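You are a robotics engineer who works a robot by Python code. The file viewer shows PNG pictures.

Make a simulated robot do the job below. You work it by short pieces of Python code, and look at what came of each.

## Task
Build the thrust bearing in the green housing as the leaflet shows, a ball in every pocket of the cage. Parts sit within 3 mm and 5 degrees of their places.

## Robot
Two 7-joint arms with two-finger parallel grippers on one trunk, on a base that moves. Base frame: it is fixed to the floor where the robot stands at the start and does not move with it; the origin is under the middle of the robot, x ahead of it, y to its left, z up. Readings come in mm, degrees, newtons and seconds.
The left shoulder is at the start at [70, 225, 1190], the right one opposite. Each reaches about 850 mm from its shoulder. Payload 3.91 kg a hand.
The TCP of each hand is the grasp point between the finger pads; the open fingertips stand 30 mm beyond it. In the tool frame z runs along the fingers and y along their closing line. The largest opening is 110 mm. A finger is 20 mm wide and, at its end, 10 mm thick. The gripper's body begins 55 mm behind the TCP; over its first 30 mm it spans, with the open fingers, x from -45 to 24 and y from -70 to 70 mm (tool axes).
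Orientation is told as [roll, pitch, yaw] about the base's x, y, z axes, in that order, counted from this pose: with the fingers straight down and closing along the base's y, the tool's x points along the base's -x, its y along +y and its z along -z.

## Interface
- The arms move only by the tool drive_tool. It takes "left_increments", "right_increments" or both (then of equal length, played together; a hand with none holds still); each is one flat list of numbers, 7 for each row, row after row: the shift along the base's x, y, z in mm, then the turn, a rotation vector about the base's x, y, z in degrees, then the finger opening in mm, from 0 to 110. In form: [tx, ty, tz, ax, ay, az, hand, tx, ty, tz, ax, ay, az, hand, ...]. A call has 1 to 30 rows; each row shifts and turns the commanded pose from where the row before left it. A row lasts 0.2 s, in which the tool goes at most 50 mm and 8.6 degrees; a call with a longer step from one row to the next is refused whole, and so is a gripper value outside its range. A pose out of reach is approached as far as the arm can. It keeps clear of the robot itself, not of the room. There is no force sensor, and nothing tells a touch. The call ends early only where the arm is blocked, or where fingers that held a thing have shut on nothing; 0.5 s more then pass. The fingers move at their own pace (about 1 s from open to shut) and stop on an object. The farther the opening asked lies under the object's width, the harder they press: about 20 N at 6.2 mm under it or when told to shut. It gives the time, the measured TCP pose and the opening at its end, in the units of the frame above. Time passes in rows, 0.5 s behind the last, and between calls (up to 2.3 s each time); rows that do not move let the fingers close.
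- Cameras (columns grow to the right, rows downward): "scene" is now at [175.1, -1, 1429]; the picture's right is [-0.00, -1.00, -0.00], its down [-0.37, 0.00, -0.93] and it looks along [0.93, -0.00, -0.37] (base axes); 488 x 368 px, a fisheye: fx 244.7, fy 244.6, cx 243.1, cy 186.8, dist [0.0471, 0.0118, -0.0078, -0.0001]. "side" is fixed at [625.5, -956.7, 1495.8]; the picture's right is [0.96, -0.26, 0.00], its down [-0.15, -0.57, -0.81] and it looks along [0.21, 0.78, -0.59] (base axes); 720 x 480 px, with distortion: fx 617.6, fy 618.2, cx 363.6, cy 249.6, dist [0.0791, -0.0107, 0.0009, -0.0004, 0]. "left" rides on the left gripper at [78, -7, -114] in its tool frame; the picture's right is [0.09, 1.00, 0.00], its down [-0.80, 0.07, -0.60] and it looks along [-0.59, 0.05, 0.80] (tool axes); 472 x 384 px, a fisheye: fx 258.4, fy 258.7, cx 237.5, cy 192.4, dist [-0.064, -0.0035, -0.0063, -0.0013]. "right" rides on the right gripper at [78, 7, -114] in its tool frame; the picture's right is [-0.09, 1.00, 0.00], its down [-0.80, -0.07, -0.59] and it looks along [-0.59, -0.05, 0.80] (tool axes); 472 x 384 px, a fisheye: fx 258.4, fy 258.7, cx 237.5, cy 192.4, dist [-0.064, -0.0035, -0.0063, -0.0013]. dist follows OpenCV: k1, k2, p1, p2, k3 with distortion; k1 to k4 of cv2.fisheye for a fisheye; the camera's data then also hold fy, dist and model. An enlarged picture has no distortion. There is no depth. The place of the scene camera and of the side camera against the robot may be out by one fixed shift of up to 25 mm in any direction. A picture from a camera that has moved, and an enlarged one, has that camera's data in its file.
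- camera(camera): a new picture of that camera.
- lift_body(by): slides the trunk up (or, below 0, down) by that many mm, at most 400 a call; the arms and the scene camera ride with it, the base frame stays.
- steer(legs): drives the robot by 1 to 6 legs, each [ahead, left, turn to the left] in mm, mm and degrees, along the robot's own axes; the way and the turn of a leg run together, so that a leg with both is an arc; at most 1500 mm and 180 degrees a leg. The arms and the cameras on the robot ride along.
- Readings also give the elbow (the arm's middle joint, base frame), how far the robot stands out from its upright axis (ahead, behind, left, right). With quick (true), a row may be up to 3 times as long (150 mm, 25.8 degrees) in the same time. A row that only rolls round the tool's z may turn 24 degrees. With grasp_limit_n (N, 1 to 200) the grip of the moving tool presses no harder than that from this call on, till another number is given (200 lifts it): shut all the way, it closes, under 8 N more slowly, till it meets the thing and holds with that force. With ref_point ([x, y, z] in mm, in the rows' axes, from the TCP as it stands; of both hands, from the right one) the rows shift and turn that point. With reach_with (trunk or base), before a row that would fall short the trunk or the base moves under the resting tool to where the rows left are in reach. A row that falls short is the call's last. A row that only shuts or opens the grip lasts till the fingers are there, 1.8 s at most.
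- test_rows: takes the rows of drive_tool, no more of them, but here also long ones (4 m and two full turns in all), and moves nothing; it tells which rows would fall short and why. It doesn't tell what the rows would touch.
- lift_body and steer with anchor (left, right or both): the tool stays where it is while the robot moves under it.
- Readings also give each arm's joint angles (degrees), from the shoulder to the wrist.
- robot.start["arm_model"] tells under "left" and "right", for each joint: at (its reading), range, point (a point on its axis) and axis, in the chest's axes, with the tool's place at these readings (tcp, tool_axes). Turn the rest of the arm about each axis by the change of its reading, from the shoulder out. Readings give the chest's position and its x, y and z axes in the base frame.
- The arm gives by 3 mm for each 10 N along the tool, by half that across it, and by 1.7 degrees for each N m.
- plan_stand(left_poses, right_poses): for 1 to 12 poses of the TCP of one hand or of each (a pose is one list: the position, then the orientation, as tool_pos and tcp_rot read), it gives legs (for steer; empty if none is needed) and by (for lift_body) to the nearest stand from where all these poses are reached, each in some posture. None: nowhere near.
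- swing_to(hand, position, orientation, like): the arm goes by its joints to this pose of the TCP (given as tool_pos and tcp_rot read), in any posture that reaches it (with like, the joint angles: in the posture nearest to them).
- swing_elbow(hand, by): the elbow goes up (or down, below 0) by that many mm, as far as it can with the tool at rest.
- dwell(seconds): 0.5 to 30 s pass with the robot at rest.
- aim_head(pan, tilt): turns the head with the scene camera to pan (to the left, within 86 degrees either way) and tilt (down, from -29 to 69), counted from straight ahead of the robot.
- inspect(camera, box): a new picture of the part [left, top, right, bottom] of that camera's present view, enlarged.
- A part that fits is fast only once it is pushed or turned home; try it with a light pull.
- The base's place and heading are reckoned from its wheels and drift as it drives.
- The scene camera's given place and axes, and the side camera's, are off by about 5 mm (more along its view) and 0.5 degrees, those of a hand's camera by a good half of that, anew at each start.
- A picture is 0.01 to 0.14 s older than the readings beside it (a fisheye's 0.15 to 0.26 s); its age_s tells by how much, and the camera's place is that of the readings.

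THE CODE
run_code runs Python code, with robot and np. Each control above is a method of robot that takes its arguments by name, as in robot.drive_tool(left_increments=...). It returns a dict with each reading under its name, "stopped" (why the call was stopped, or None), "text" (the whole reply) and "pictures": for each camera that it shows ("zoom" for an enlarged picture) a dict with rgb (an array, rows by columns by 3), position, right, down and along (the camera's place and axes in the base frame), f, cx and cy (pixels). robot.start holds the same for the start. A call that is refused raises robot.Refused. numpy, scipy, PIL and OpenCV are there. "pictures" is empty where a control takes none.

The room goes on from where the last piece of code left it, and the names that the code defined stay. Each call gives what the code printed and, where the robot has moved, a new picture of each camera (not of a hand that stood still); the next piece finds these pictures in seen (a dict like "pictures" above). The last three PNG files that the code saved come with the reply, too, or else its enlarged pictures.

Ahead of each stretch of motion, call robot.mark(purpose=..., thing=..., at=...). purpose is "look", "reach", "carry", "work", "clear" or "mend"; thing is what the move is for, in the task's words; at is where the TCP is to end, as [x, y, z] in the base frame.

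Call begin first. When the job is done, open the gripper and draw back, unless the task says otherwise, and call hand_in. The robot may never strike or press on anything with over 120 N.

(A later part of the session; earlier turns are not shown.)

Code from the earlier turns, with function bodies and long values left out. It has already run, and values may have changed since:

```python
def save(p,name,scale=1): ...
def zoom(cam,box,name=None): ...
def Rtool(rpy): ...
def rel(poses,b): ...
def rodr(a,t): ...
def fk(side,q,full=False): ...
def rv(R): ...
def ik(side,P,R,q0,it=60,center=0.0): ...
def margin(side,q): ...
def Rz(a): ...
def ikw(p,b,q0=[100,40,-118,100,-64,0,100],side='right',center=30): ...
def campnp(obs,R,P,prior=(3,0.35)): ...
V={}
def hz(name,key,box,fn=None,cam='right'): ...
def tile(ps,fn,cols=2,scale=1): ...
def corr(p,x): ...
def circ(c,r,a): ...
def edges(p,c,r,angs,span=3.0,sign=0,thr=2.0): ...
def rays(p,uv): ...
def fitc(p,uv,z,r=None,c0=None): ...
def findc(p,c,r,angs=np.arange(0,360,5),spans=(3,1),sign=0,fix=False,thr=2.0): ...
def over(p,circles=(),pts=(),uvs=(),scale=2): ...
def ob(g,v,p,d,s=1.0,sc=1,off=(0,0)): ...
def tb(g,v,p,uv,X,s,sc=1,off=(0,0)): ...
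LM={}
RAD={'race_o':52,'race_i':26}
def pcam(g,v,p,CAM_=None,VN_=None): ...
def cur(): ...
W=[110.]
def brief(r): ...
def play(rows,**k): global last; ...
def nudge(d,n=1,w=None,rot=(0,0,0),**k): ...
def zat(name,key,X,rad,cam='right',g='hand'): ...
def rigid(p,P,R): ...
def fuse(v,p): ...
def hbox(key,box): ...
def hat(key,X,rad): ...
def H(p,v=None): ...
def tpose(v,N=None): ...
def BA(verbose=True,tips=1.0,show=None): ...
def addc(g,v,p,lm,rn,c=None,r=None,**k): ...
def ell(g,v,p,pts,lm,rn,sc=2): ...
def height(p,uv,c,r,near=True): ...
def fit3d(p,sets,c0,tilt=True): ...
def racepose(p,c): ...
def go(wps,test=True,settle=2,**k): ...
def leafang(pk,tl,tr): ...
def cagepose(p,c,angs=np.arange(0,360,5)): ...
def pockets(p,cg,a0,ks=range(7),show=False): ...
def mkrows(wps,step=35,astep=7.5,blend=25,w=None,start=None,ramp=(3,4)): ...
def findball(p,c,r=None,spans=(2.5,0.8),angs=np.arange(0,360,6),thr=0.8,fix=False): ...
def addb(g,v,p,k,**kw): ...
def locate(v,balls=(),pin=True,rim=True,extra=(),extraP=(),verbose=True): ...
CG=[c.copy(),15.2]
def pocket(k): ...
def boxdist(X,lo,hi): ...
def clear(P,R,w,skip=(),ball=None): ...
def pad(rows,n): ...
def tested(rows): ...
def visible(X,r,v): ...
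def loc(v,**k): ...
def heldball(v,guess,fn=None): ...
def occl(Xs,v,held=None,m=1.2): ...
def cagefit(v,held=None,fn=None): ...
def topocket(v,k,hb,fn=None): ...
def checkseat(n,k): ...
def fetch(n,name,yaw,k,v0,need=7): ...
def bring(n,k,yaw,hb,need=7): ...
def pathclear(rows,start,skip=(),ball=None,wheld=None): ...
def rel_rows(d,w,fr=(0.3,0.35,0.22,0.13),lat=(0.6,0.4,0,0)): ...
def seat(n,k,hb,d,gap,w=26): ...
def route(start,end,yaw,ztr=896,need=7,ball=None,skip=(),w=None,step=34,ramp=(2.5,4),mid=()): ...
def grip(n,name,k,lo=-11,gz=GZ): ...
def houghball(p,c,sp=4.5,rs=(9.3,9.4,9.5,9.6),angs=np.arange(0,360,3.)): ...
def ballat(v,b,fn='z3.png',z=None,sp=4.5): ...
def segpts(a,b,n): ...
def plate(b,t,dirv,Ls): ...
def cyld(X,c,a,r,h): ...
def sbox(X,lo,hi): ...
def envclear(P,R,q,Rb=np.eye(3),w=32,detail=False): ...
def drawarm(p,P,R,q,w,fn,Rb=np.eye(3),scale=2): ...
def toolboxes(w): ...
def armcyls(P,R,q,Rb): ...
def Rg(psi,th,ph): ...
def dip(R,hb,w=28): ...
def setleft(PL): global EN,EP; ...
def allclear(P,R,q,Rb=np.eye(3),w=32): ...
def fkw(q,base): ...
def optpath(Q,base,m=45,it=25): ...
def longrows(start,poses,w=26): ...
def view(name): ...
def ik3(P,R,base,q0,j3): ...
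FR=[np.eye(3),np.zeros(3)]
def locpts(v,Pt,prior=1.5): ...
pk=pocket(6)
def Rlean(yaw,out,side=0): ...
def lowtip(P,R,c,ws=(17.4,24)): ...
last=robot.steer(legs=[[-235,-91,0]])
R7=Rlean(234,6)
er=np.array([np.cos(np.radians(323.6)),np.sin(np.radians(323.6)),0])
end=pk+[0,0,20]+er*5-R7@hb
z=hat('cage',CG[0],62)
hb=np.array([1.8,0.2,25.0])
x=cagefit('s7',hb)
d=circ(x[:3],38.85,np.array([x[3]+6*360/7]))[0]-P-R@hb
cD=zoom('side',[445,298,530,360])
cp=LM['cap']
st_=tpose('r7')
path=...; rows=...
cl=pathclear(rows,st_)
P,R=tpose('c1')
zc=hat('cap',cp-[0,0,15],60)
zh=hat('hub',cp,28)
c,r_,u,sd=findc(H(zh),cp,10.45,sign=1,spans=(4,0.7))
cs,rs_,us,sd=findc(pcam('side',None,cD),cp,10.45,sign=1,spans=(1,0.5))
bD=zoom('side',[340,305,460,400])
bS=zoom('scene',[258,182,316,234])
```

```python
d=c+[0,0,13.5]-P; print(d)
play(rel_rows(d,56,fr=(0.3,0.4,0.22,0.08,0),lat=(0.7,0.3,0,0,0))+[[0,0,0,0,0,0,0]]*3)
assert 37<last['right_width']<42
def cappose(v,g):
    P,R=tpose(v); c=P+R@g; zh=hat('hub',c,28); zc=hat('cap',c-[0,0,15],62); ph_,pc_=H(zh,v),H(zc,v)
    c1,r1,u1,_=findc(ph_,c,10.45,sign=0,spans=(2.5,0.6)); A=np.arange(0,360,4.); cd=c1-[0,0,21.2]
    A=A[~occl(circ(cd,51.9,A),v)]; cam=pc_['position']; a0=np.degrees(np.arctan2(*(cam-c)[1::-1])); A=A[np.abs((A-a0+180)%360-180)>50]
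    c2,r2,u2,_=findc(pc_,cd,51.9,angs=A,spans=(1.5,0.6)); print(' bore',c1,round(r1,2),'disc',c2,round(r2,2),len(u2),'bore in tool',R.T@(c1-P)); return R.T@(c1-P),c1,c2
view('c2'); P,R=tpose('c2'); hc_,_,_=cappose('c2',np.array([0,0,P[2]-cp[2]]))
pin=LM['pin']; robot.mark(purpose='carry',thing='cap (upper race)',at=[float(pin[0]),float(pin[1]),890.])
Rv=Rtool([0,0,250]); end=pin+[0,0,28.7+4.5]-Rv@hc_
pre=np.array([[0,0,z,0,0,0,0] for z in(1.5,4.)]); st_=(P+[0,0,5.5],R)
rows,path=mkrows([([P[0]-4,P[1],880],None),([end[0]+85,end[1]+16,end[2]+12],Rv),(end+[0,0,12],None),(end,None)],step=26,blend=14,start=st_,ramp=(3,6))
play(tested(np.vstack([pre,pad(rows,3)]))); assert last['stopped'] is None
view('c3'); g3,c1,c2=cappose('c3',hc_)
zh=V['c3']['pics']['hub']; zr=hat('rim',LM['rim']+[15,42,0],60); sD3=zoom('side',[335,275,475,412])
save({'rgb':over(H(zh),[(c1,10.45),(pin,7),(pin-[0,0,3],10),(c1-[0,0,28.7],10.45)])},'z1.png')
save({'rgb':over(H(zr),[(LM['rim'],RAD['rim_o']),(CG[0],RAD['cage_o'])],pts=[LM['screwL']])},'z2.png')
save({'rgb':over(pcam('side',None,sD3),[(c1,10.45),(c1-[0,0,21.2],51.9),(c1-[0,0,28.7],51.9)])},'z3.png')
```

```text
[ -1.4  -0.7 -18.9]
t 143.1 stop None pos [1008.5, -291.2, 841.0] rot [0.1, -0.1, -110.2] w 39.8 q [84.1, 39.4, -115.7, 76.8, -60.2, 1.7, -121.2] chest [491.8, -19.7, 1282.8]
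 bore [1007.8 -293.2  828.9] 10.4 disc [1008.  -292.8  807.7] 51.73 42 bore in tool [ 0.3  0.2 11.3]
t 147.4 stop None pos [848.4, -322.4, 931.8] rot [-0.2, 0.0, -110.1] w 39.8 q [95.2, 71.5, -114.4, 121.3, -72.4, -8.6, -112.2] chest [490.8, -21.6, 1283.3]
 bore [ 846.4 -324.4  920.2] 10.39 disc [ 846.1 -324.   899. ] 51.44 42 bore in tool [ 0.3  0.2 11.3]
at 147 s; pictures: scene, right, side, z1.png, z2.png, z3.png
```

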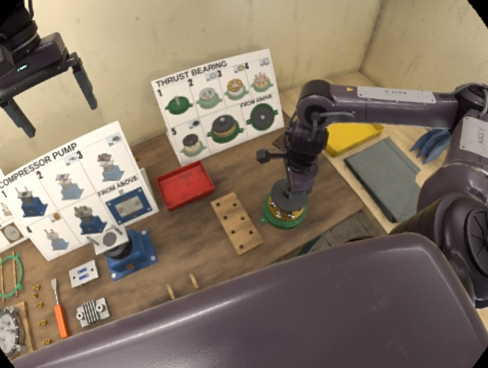

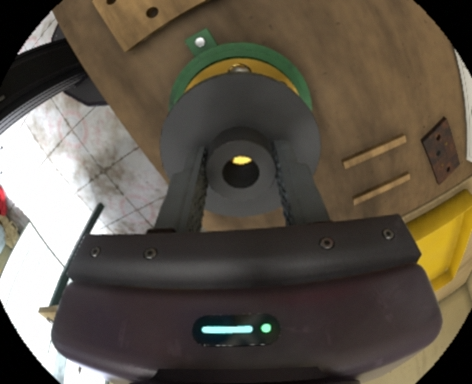

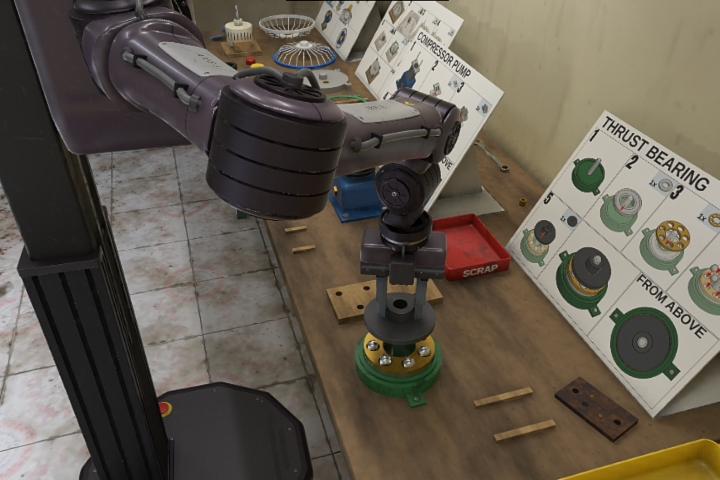

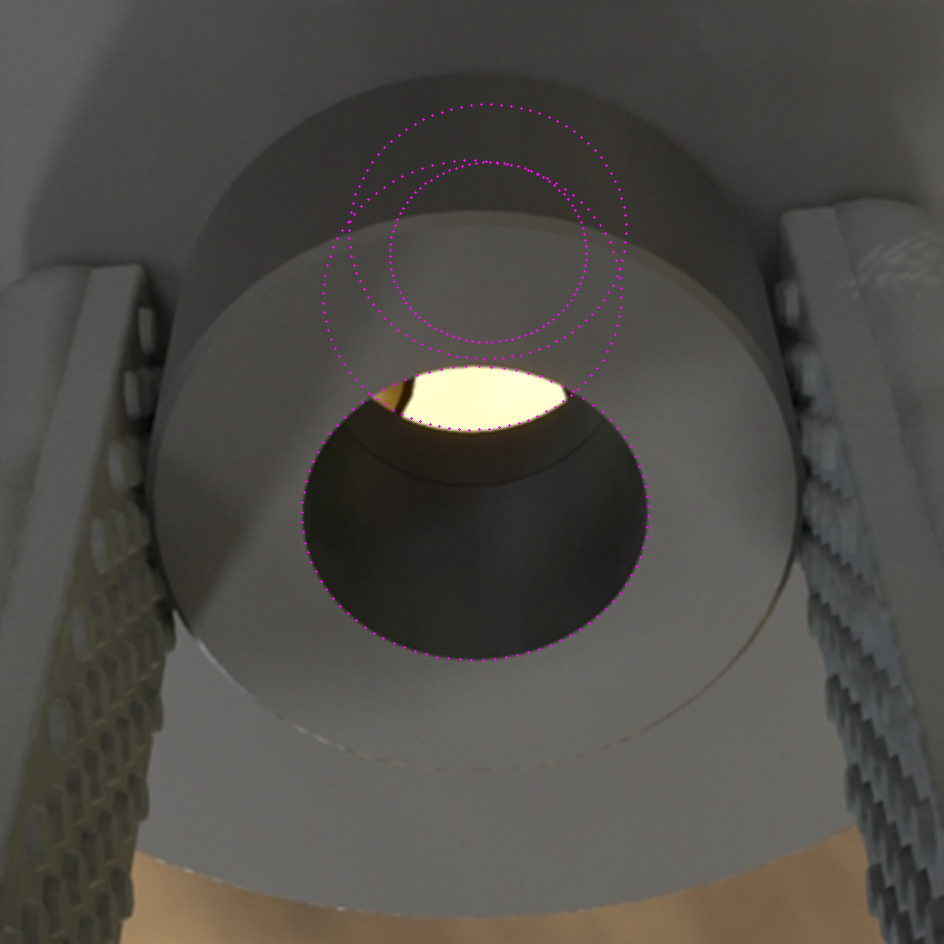

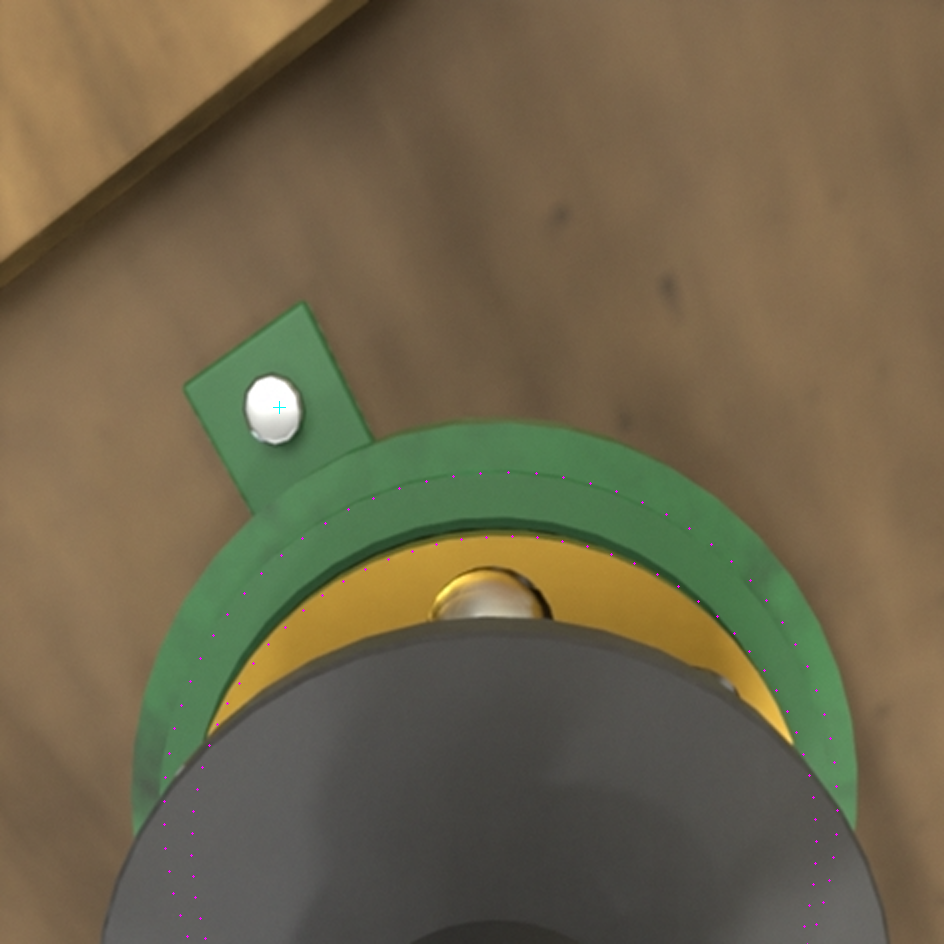

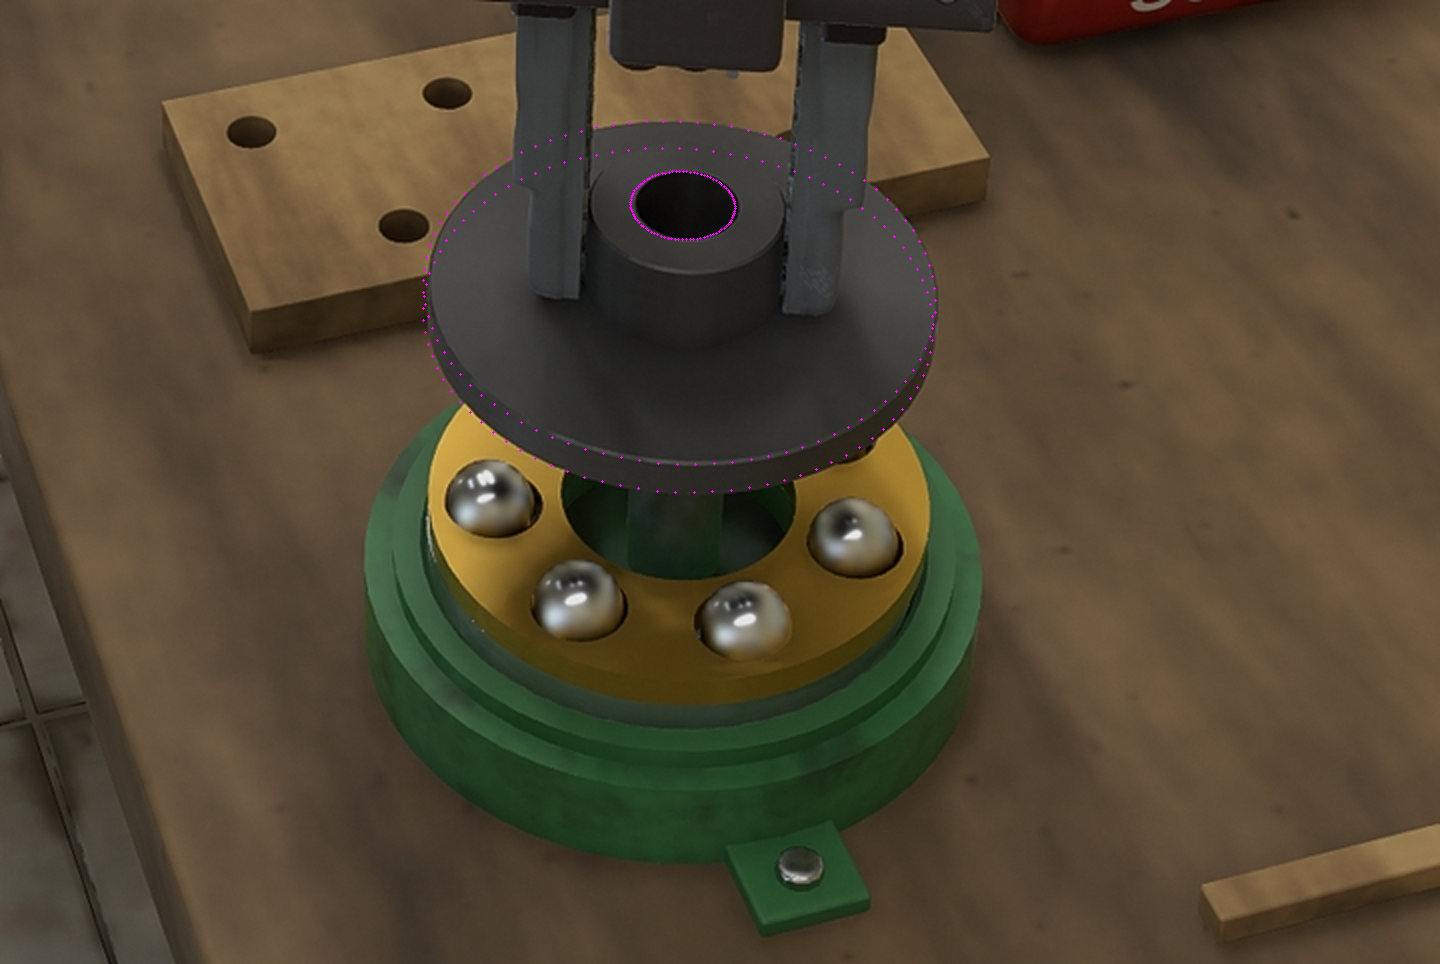

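```python
def capoff(v,g):
    g,c1,c2=cappose(v,g); zr=hat('rim',LM['rim']+[15,42,0],60); s=zoom('side',[345,275,455,400])
    cr,_,u,sd=findc(H(zr),LM['rim'],RAD['rim_i'],angs=np.arange(15,126,2),spans=(1.5,0.5),sign=1,thr=0.7,fix=True)
    ch=c1-(cr-LM['rim']); cs,rs_,us,_=findc(pcam('side',None,s),c1,10.42,sign=0,spans=(1.5,0.5),fix=True)
    print(' cap-shaft by hand camera',ch-LM['pin'],'(n',len(u),') by side camera',cs-LM['pin'])
    ua=np.array([np.cos(np.radians(70)),np.sin(np.radians(70)),0]); ub=np.array([-ua[1],ua[0],0])
    e=ua*((ch-LM['pin'])@ua)+ub*((0.7*cs+0.3*ch-LM['pin'])@ub); print(' offset',e,'hub top',c1[2].round(1)); return e,c1,s
e,c1,_=capoff('c3',hc_)
assert np.hypot(*e[:2])<3
play(rel_rows([-e[0],-e[1],-13],0,fr=(0.05,0.17,0.2,0.2,0.2,0.18,0,0),lat=(0.8,0.2,0,0,0,0,0,0))); assert last['stopped'] is None
view('c4'); e,c1,s=capoff('c4',hc_); tile([V['c4']['pics']['hub'],s],'z1.png',2,1.3)
```

```text
bore [ 846.4 -324.4  920.2] 10.4 disc [ 846.1 -324.   899. ] 51.46 42 bore in tool [ 0.3  0.2 11.3]
 cap-shaft by hand camera [-0.6 -1.1 33.1] (n 56 ) by side camera [-0.7 -0.9 33.1]
 offset [-0.7 -1.1  0. ] hub top 920.2
t 149.1 stop None pos [849.1, -322.2, 918.5] rot [0.0, -0.1, -110.1] w 39.8 q [93.4, 70.6, -115.0, 120.1, -70.4, -10.0, -112.6] chest [491.0, -21.9, 1283.3]
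 bore [ 847.7 -323.7  907.1] 10.38 disc [ 847.5 -323.4  885.9] 51.47 42 bore in tool [ 0.3  0.2 11.3]
 cap-shaft by hand camera [-0.3  0.1 20. ] (n 56 ) by side camera [ 0.2  0.  20. ]
 offset [-0.  -0.1 -0. ] hub top 907.1
at 149 s; pictures: scene, right, side, z1.png
```

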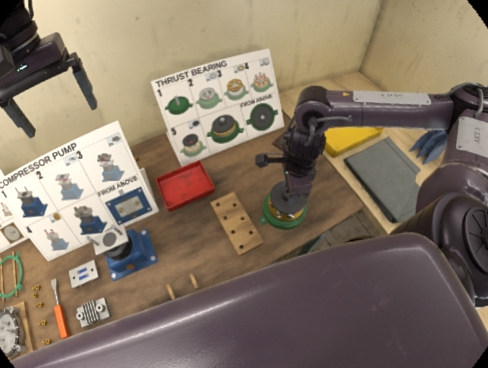

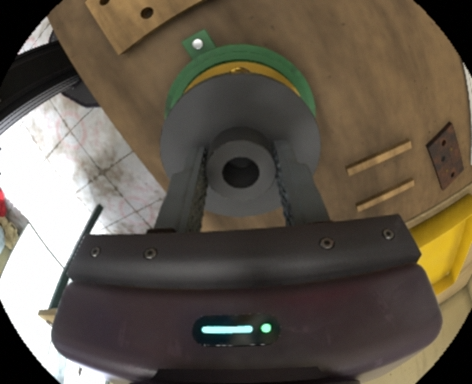

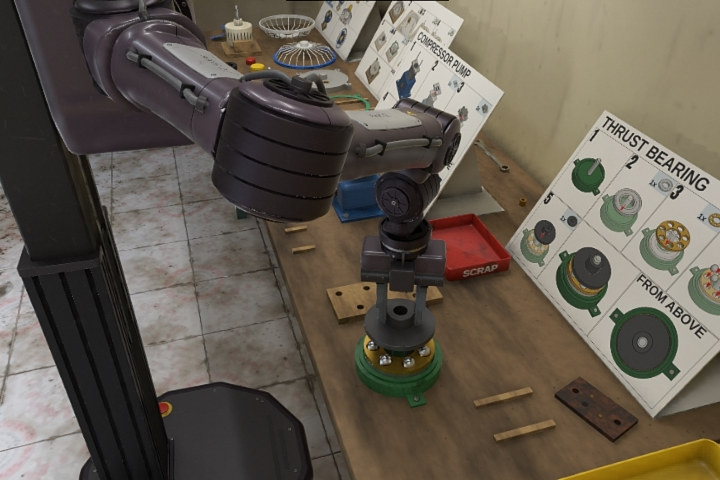

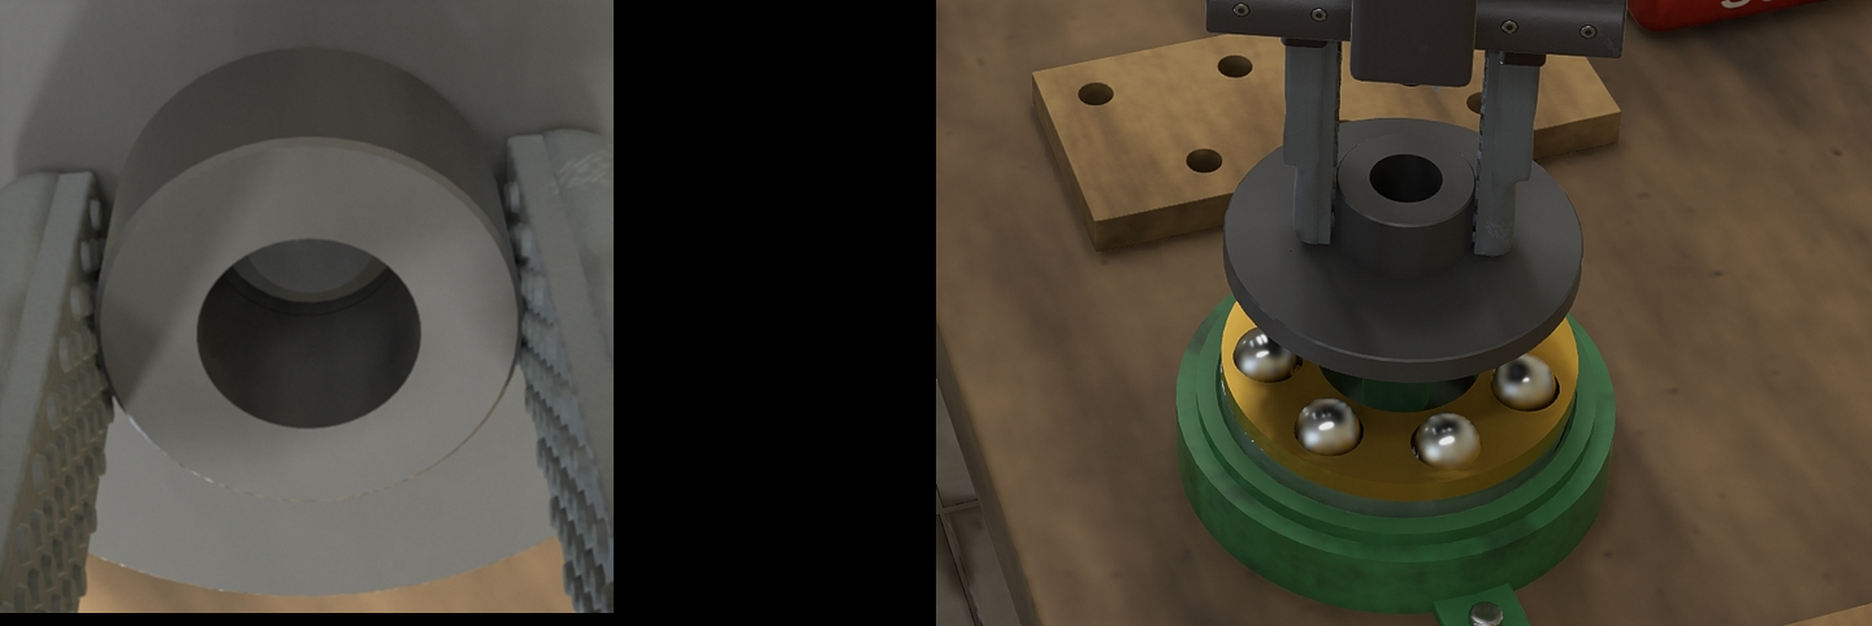

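```python
print(W)
r_=rel_rows([0,0,-30.5],0,fr=(0.2,0.45,0.7,0.87,0.96,1.0),lat=(0.2,0.45,0.7,0.87,0.96,1.0))
print(np.array(r_).reshape(-1,7))
```

```text
[0.0]
[[  0.    0.   -6.1   0.    0.    0.    0. ]
 [  0.    0.  -13.7   0.    0.    0.    0. ]
 [  0.    0.  -21.3   0.    0.    0.    0. ]
 [  0.    0.  -26.5   0.    0.    0.    0. ]
 [  0.    0.  -29.3   0.    0.    0.    0. ]
 [  0.    0.  -30.5   0.    0.    0.    0. ]]
at 149 s; pictures: none, as the robot has not moved
```

```python
robot.mark(purpose='carry',thing='black cap (upper race)',at=[849.1,-322.2,887.5])
fr=(0.12,0.2,0.22,0.2,0.14,0.08,0.04)
play(pad(rel_rows([0,0,-30.5],0,fr=fr,lat=(0,)*7),2))
view('c5'); e,c1,s=capoff('c5',hc_)
save(s,'z1.png',1)
```

```text
t 151.0 stop None pos [850.8, -321.9, 888.5] rot [0.0, -0.1, -110.1] w 39.8 q [89.4, 68.9, -116.4, 117.1, -65.7, -12.4, -114.6] chest [490.8, -21.6, 1283.3]
 bore [ 848.4 -323.7  877.9] 10.45 disc [ 848.5 -323.3  856.7] 51.65 42 bore in tool [ 0.2  0.2 11.3]
 cap-shaft by hand camera [-0.5 -0.2 -9.2] (n 56 ) by side camera [-0.2 -0.1 -9.2]
 offset [-0.3 -0.3  0. ] hub top 877.9
at 151 s; pictures: scene, right, side, z1.png
```

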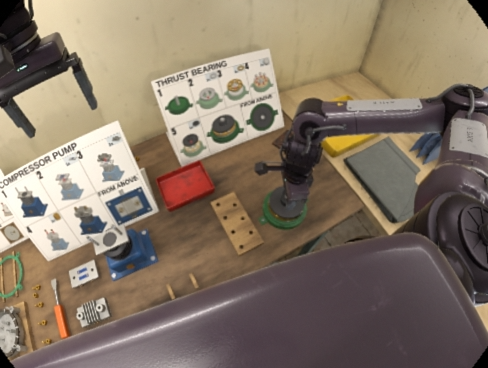

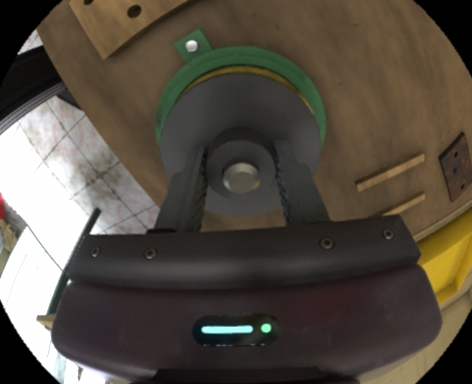

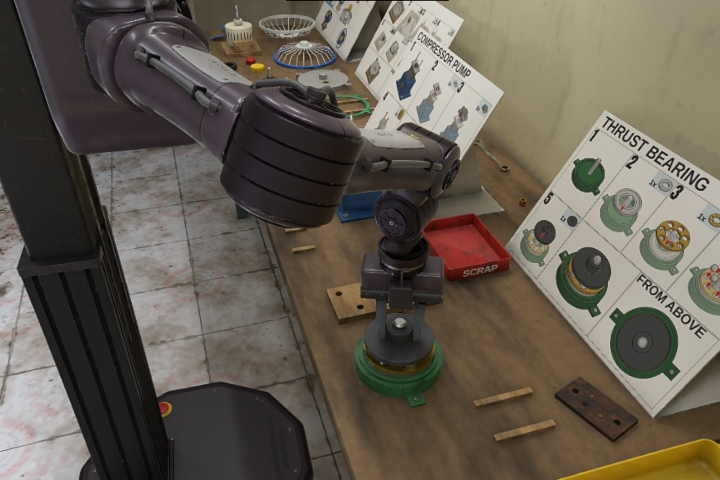

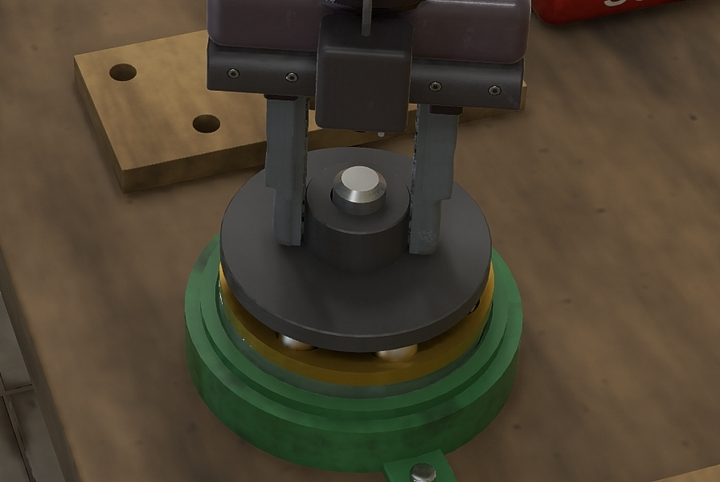

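```python
play(pad(rel_rows([0,0,-3.0],0,fr=(0.5,0.35,0.15),lat=(0,)*3),2))
view('c6'); e,c1,s=capoff('c6',hc_)
save(s,'z1.png',1)
```

```text
t 152.1 stop None pos [850.8, -321.9, 888.5] rot [-0.1, 0.0, -110.1] w 39.8 q [89.3, 68.9, -116.4, 116.8, -65.6, -12.2, -114.9] chest [488.8, -21.2, 1283.7]
 bore [ 848.  -324.1  877.9] 10.78 disc [ 848.5 -323.3  856.7] 51.69 38 bore in tool [-0.3  0.  11.3]
 cap-shaft by hand camera [-0.8 -0.7 -9.3] (n 56 ) by side camera [-0.1 -0.1 -9.3]
 offset [-0.5 -0.8  0. ] hub top 877.9
at 152 s; pictures: scene, side, z1.png
```

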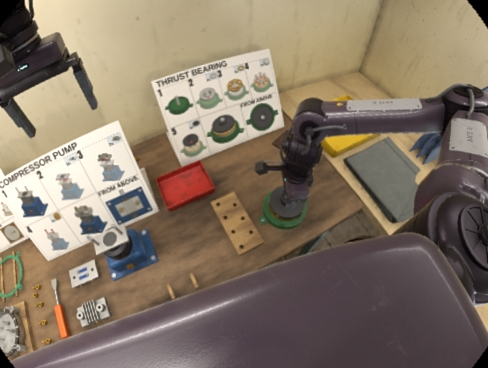

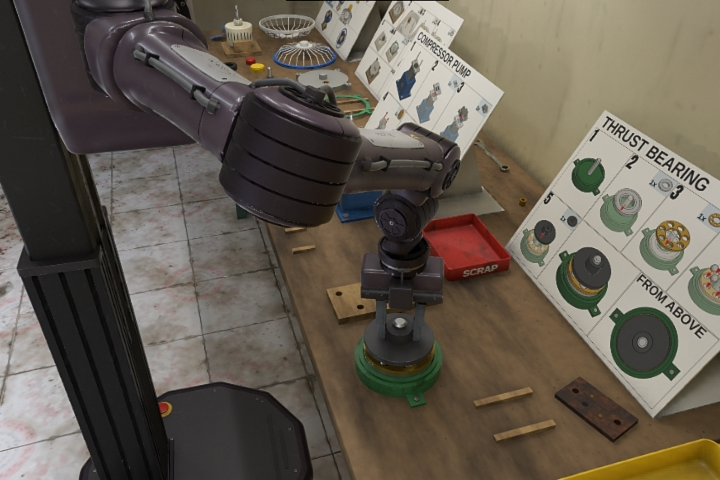

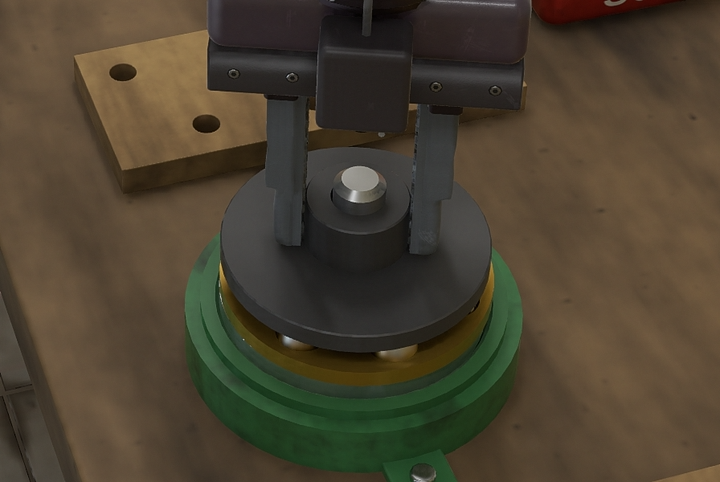

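```python
a=zoom('side',[520,205,640,320]); save(a,'z1.png',1)
b=zoom('scene',[200,105,250,150]); save(b,'z2.png',1)
c=zoom('right',[140,25,340,225]); save(c,'z3.png',1)
```

```text
at 152 s; pictures: z1.png, z2.png, z3.png
```

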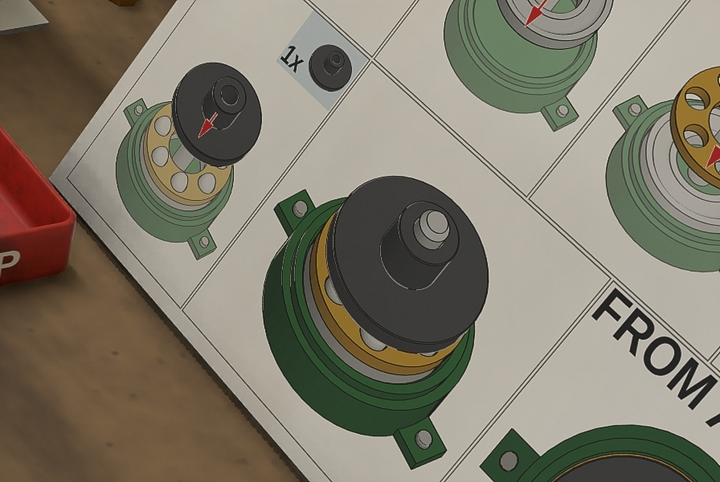

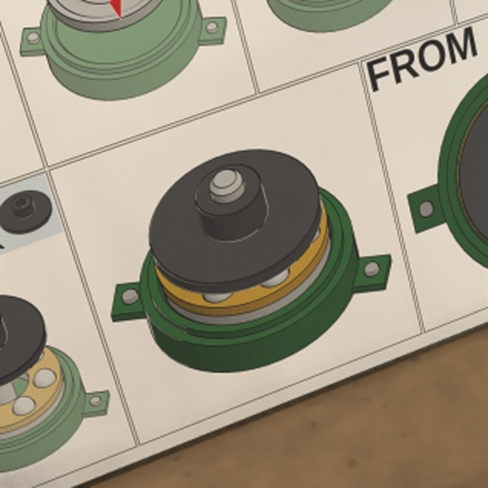

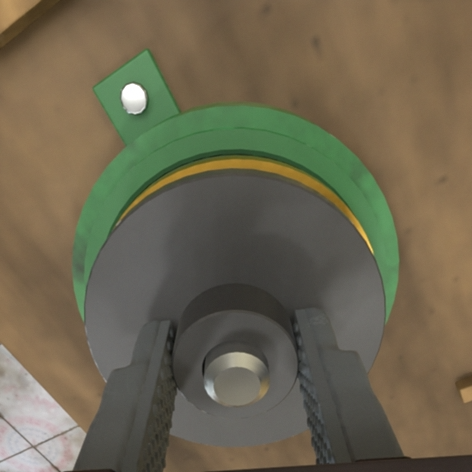

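```python
print(last['text'])
print(robot.test_rows(right_increments=[0,0,100,0,0,0,60, -60,-20,60,0,0,0,60])['text'])
```

```text
time: 152.1
left_tool_pos: [971.8, 89.1, 1272.6]
left_tcp_rot: [0.1, 0.0, -0.3]
left_width: 109.6
left_joint angles: [144.9, 17.2, -123.4, 87.2, -83.1, 51.8, 147.2]
left_elbow: [731.2, 276.1, 1516.7]
right_tool_pos: [850.8, -321.9, 888.5]
right_tcp_rot: [-0.1, 0.0, -110.1]
right_width: 39.8
right_joint angles: [89.3, 68.9, -116.4, 116.8, -65.6, -12.2, -114.9]
right_elbow: [678.5, -521.4, 1274.7]
right joints allow a turn about the tool's z of: [290.0, -60.0]
trunk travel left (down, up): [-778.0, 162.0]
robot x, y, heading: [483.9, -22.6, -0.0]
stands out: [539.0, 265.0, 374.0, 574.0]
chest position: [488.8, -21.2, 1283.7]
chest axes: [[1.0, -0.006, -0.0034], [0.006, 1.0, 0.0011], [0.0034, -0.0011, 1.0]]
head pan, tilt: [-24.9, 57.9]
right hand would fall short: row 2 (row 2: joint 3, 5 at its end (1 is at the shoulder); short by 19.0 mm and 0.0 degrees; another posture of the arm reaches the last pose; with reach_with the robot looks for a place from which the rows are in reach)
at 152 s; pictures: scene, side
```

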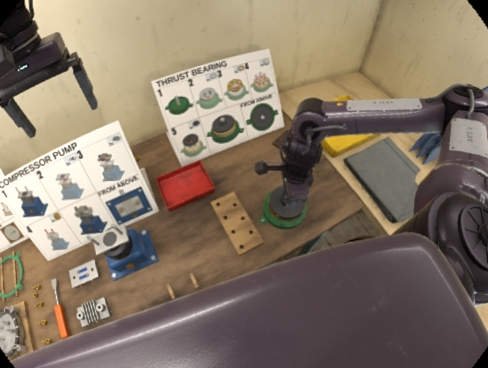

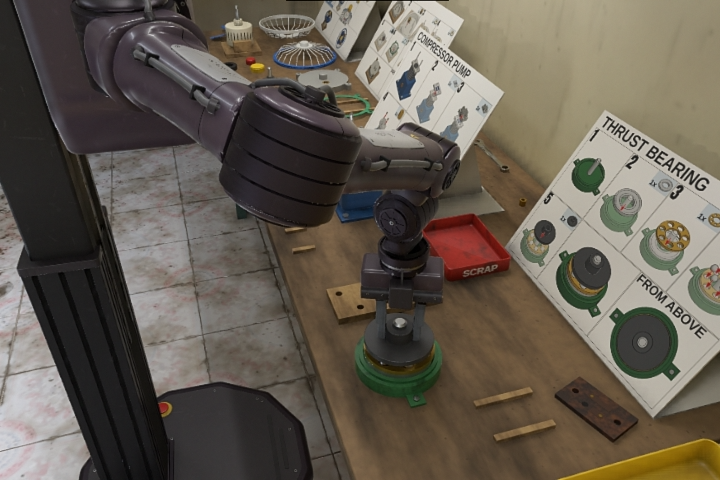

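```python
P0=np.array(last['right_tool_pos']); R0=Rtool(last['right_tcp_rot'])
for d in ([0,0,130],[0,0,160],[0,-20,160],[10,-30,160],[0,0,190]):
    rows,path=mkrows([(P0+[0,0,60],None),(P0+d,None)],step=35,blend=20,w=60,start=(P0,R0))
    print(d,len(rows),robot.test_rows(right_increments=[float(x) for x in rows.ravel()])['text'])
```

```text
[0, 0, 130] 7 every row is in reach
[0, 0, 160] 8 every row is in reach
[0, -20, 160] 8 every row is in reach
[10, -30, 160] 8 every row is in reach
[0, 0, 190] 9 every row is in reach
at 152 s; pictures: scene, side
```

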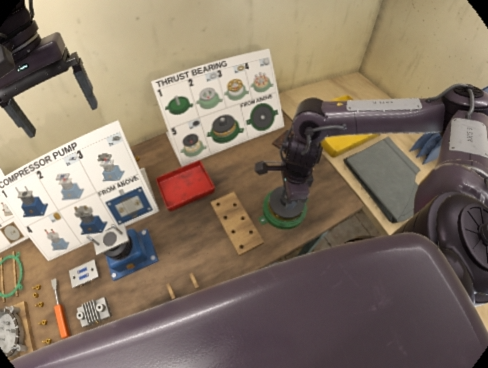

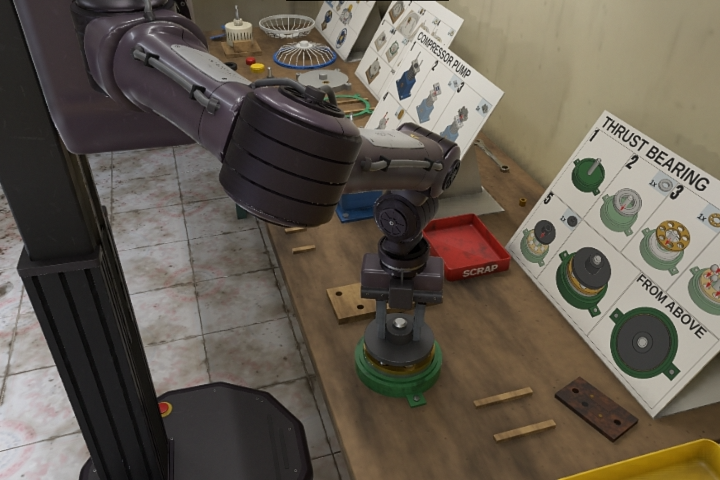

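```python
robot.mark(purpose='clear',thing='black cap (upper race)',at=[850.8,-321.9,1048.5])
play([[0,0,2.0,0,0,0,64],[0,0,0,0,0,0,64],[0,0,0,0,0,0,64]])
s=zoom('side',[345,275,455,400]); save(s,'z1.png',1)
```

```text
t 152.8 stop None pos [848.1, -322.2, 889.1] rot [-0.1, 0.0, -110.0] w 63.8 q [89.2, 68.9, -116.4, 116.9, -65.5, -12.3, -114.9] chest [489.9, -20.9, 1283.7]
at 153 s; pictures: scene, right, side, z1.png
```

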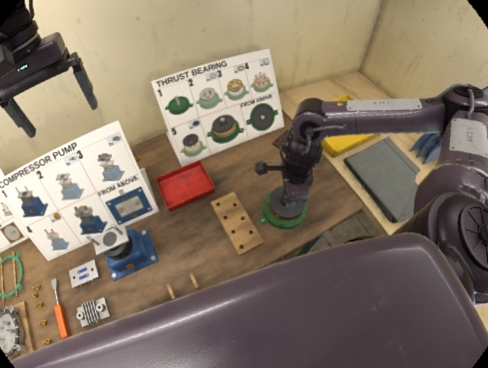

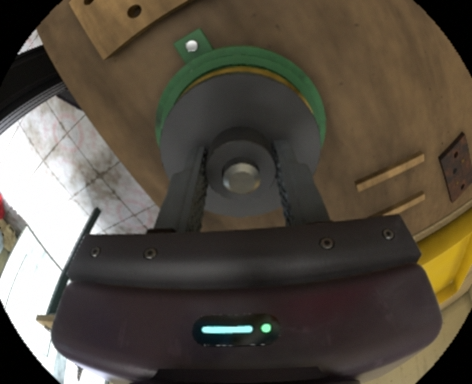

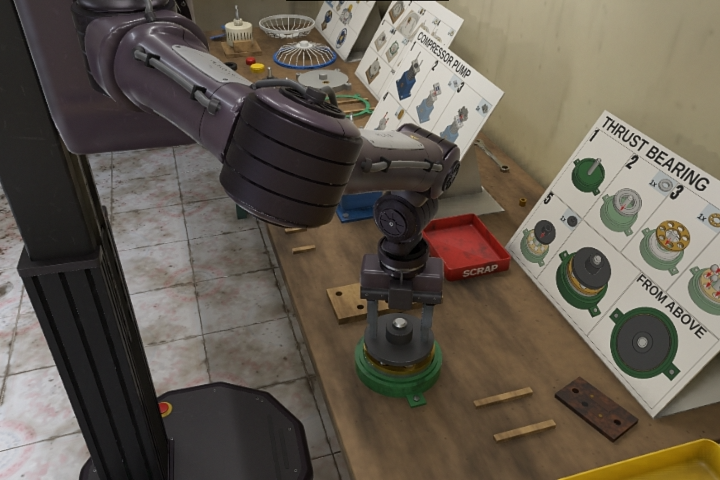

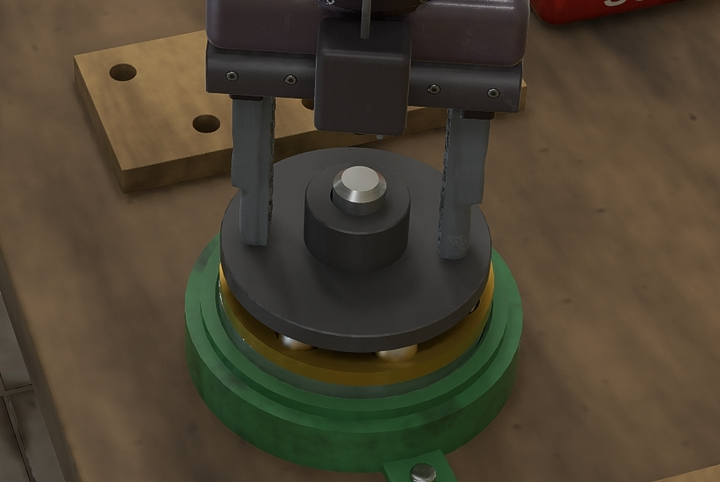

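```python
P0=np.array(last['right_tool_pos']); R0=Rtool(last['right_tcp_rot'])
rows,path=mkrows([(P0+[0,0,160],None)],step=35,blend=20,w=64,start=(P0,R0))
play(pad(tested(rows),2))
s=zoom('side',[340,305,460,410]); save(s,'z1.png',1)
h=zoom('scene',[258,182,316,234]); save(h,'z2.png',1)
view('fin'); zr=hat('rim',LM['rim']+[0,0,20],85); save(zr,'z3.png',1)
```

```text
t 154.9 stop None pos [850.1, -321.1, 1047.2] rot [-0.2, 0.1, -110.0] w 63.8 q [126.7, 71.7, -124.4, 128.2, -83.9, 9.0, -106.6] chest [489.8, -21.3, 1282.2]
at 155 s; pictures: scene, right, side, z1.png, z2.png, z3.png
```

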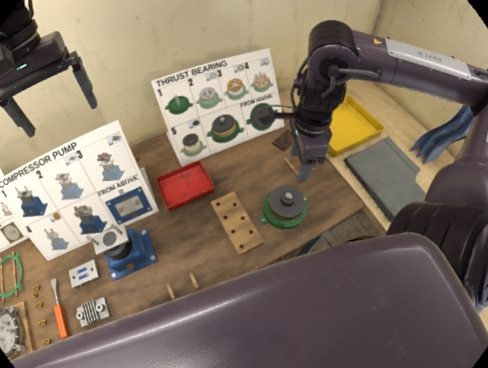

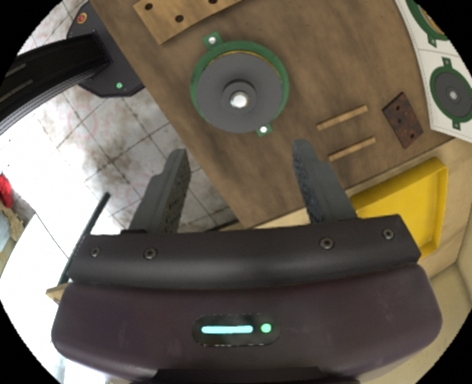

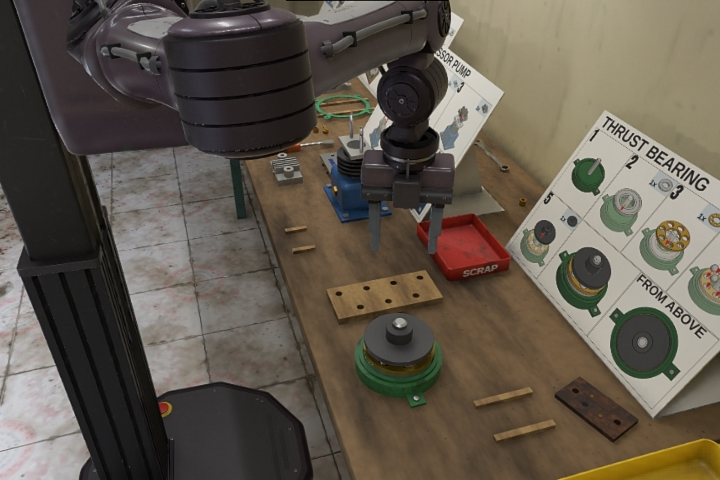

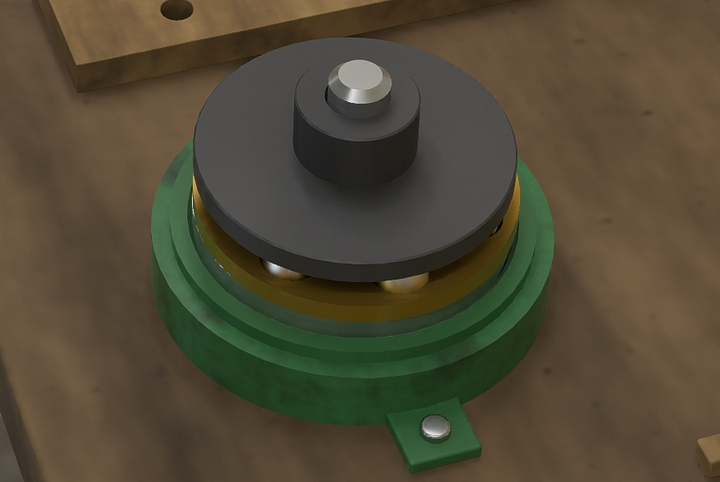

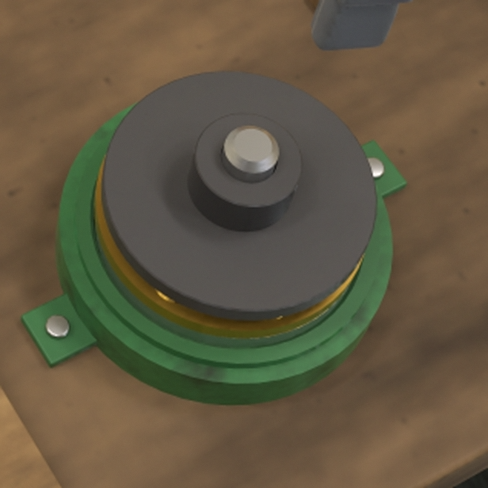

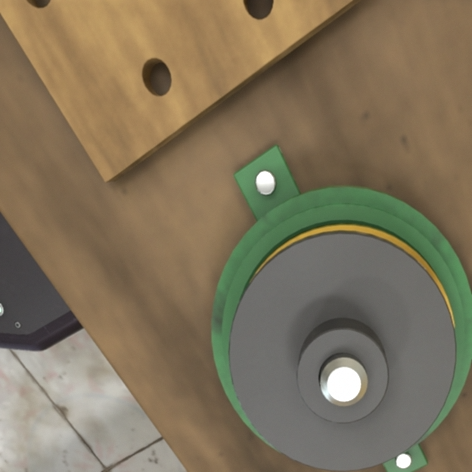

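```python
s=zoom('side',[340,305,460,410]); cS=pcam('side',None,s)
zr=hat('rim',LM['rim']+[0,0,20],110); cH=H(zr)
cr,_,u,sd=findc(cH,LM['rim'],RAD['rim_i'],angs=np.arange(15,126,2),spans=(2.0,0.6),sign=1,thr=0.7,fix=True)
print('rim by hand cam',cr-LM['rim'],len(u),sd)
pin=LM['pin']
for nm,c in (('side',cS),('hand',cH)):
    for part,z,r in (('disc',856.8,51.7),('hub',877.9,20.0),('bore',877.9,10.42)):
        try:
            cc,rr,uu,sd=findc(c,np.array([pin[0],pin[1],z]),r,sign=0,spans=(1.8,0.6),fix=False)
            print(nm,part,(cc-[pin[0],pin[1],z]).round(2),round(float(rr),2),len(uu),np.round(sd,2))
        except Exception as e: print(nm,part,e)
save(zr,'z1.png',1)
```

```text
rim by hand cam [-1.  -0.8  0. ] 21 0.13531522983603073
side disc [-0.4 -0.7  0. ] 51.82 72 0.13
side hub [-0.8 -1.   0. ] 19.75 50 0.19
side bore [-0.1 -0.   0. ] 10.6 43 0.13
hand disc [1.8 0.3 0. ] 51.15 13 0.14
hand hub [0.3 0.5 0. ] 19.26 23 0.14
hand bore [1.1 0.3 0. ] 10.89 17 0.13
at 155 s; pictures: z1.png
```

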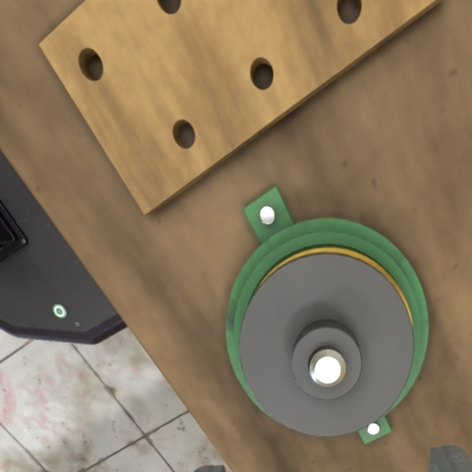

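Request:
hand_in()

```text
Handed in.
```

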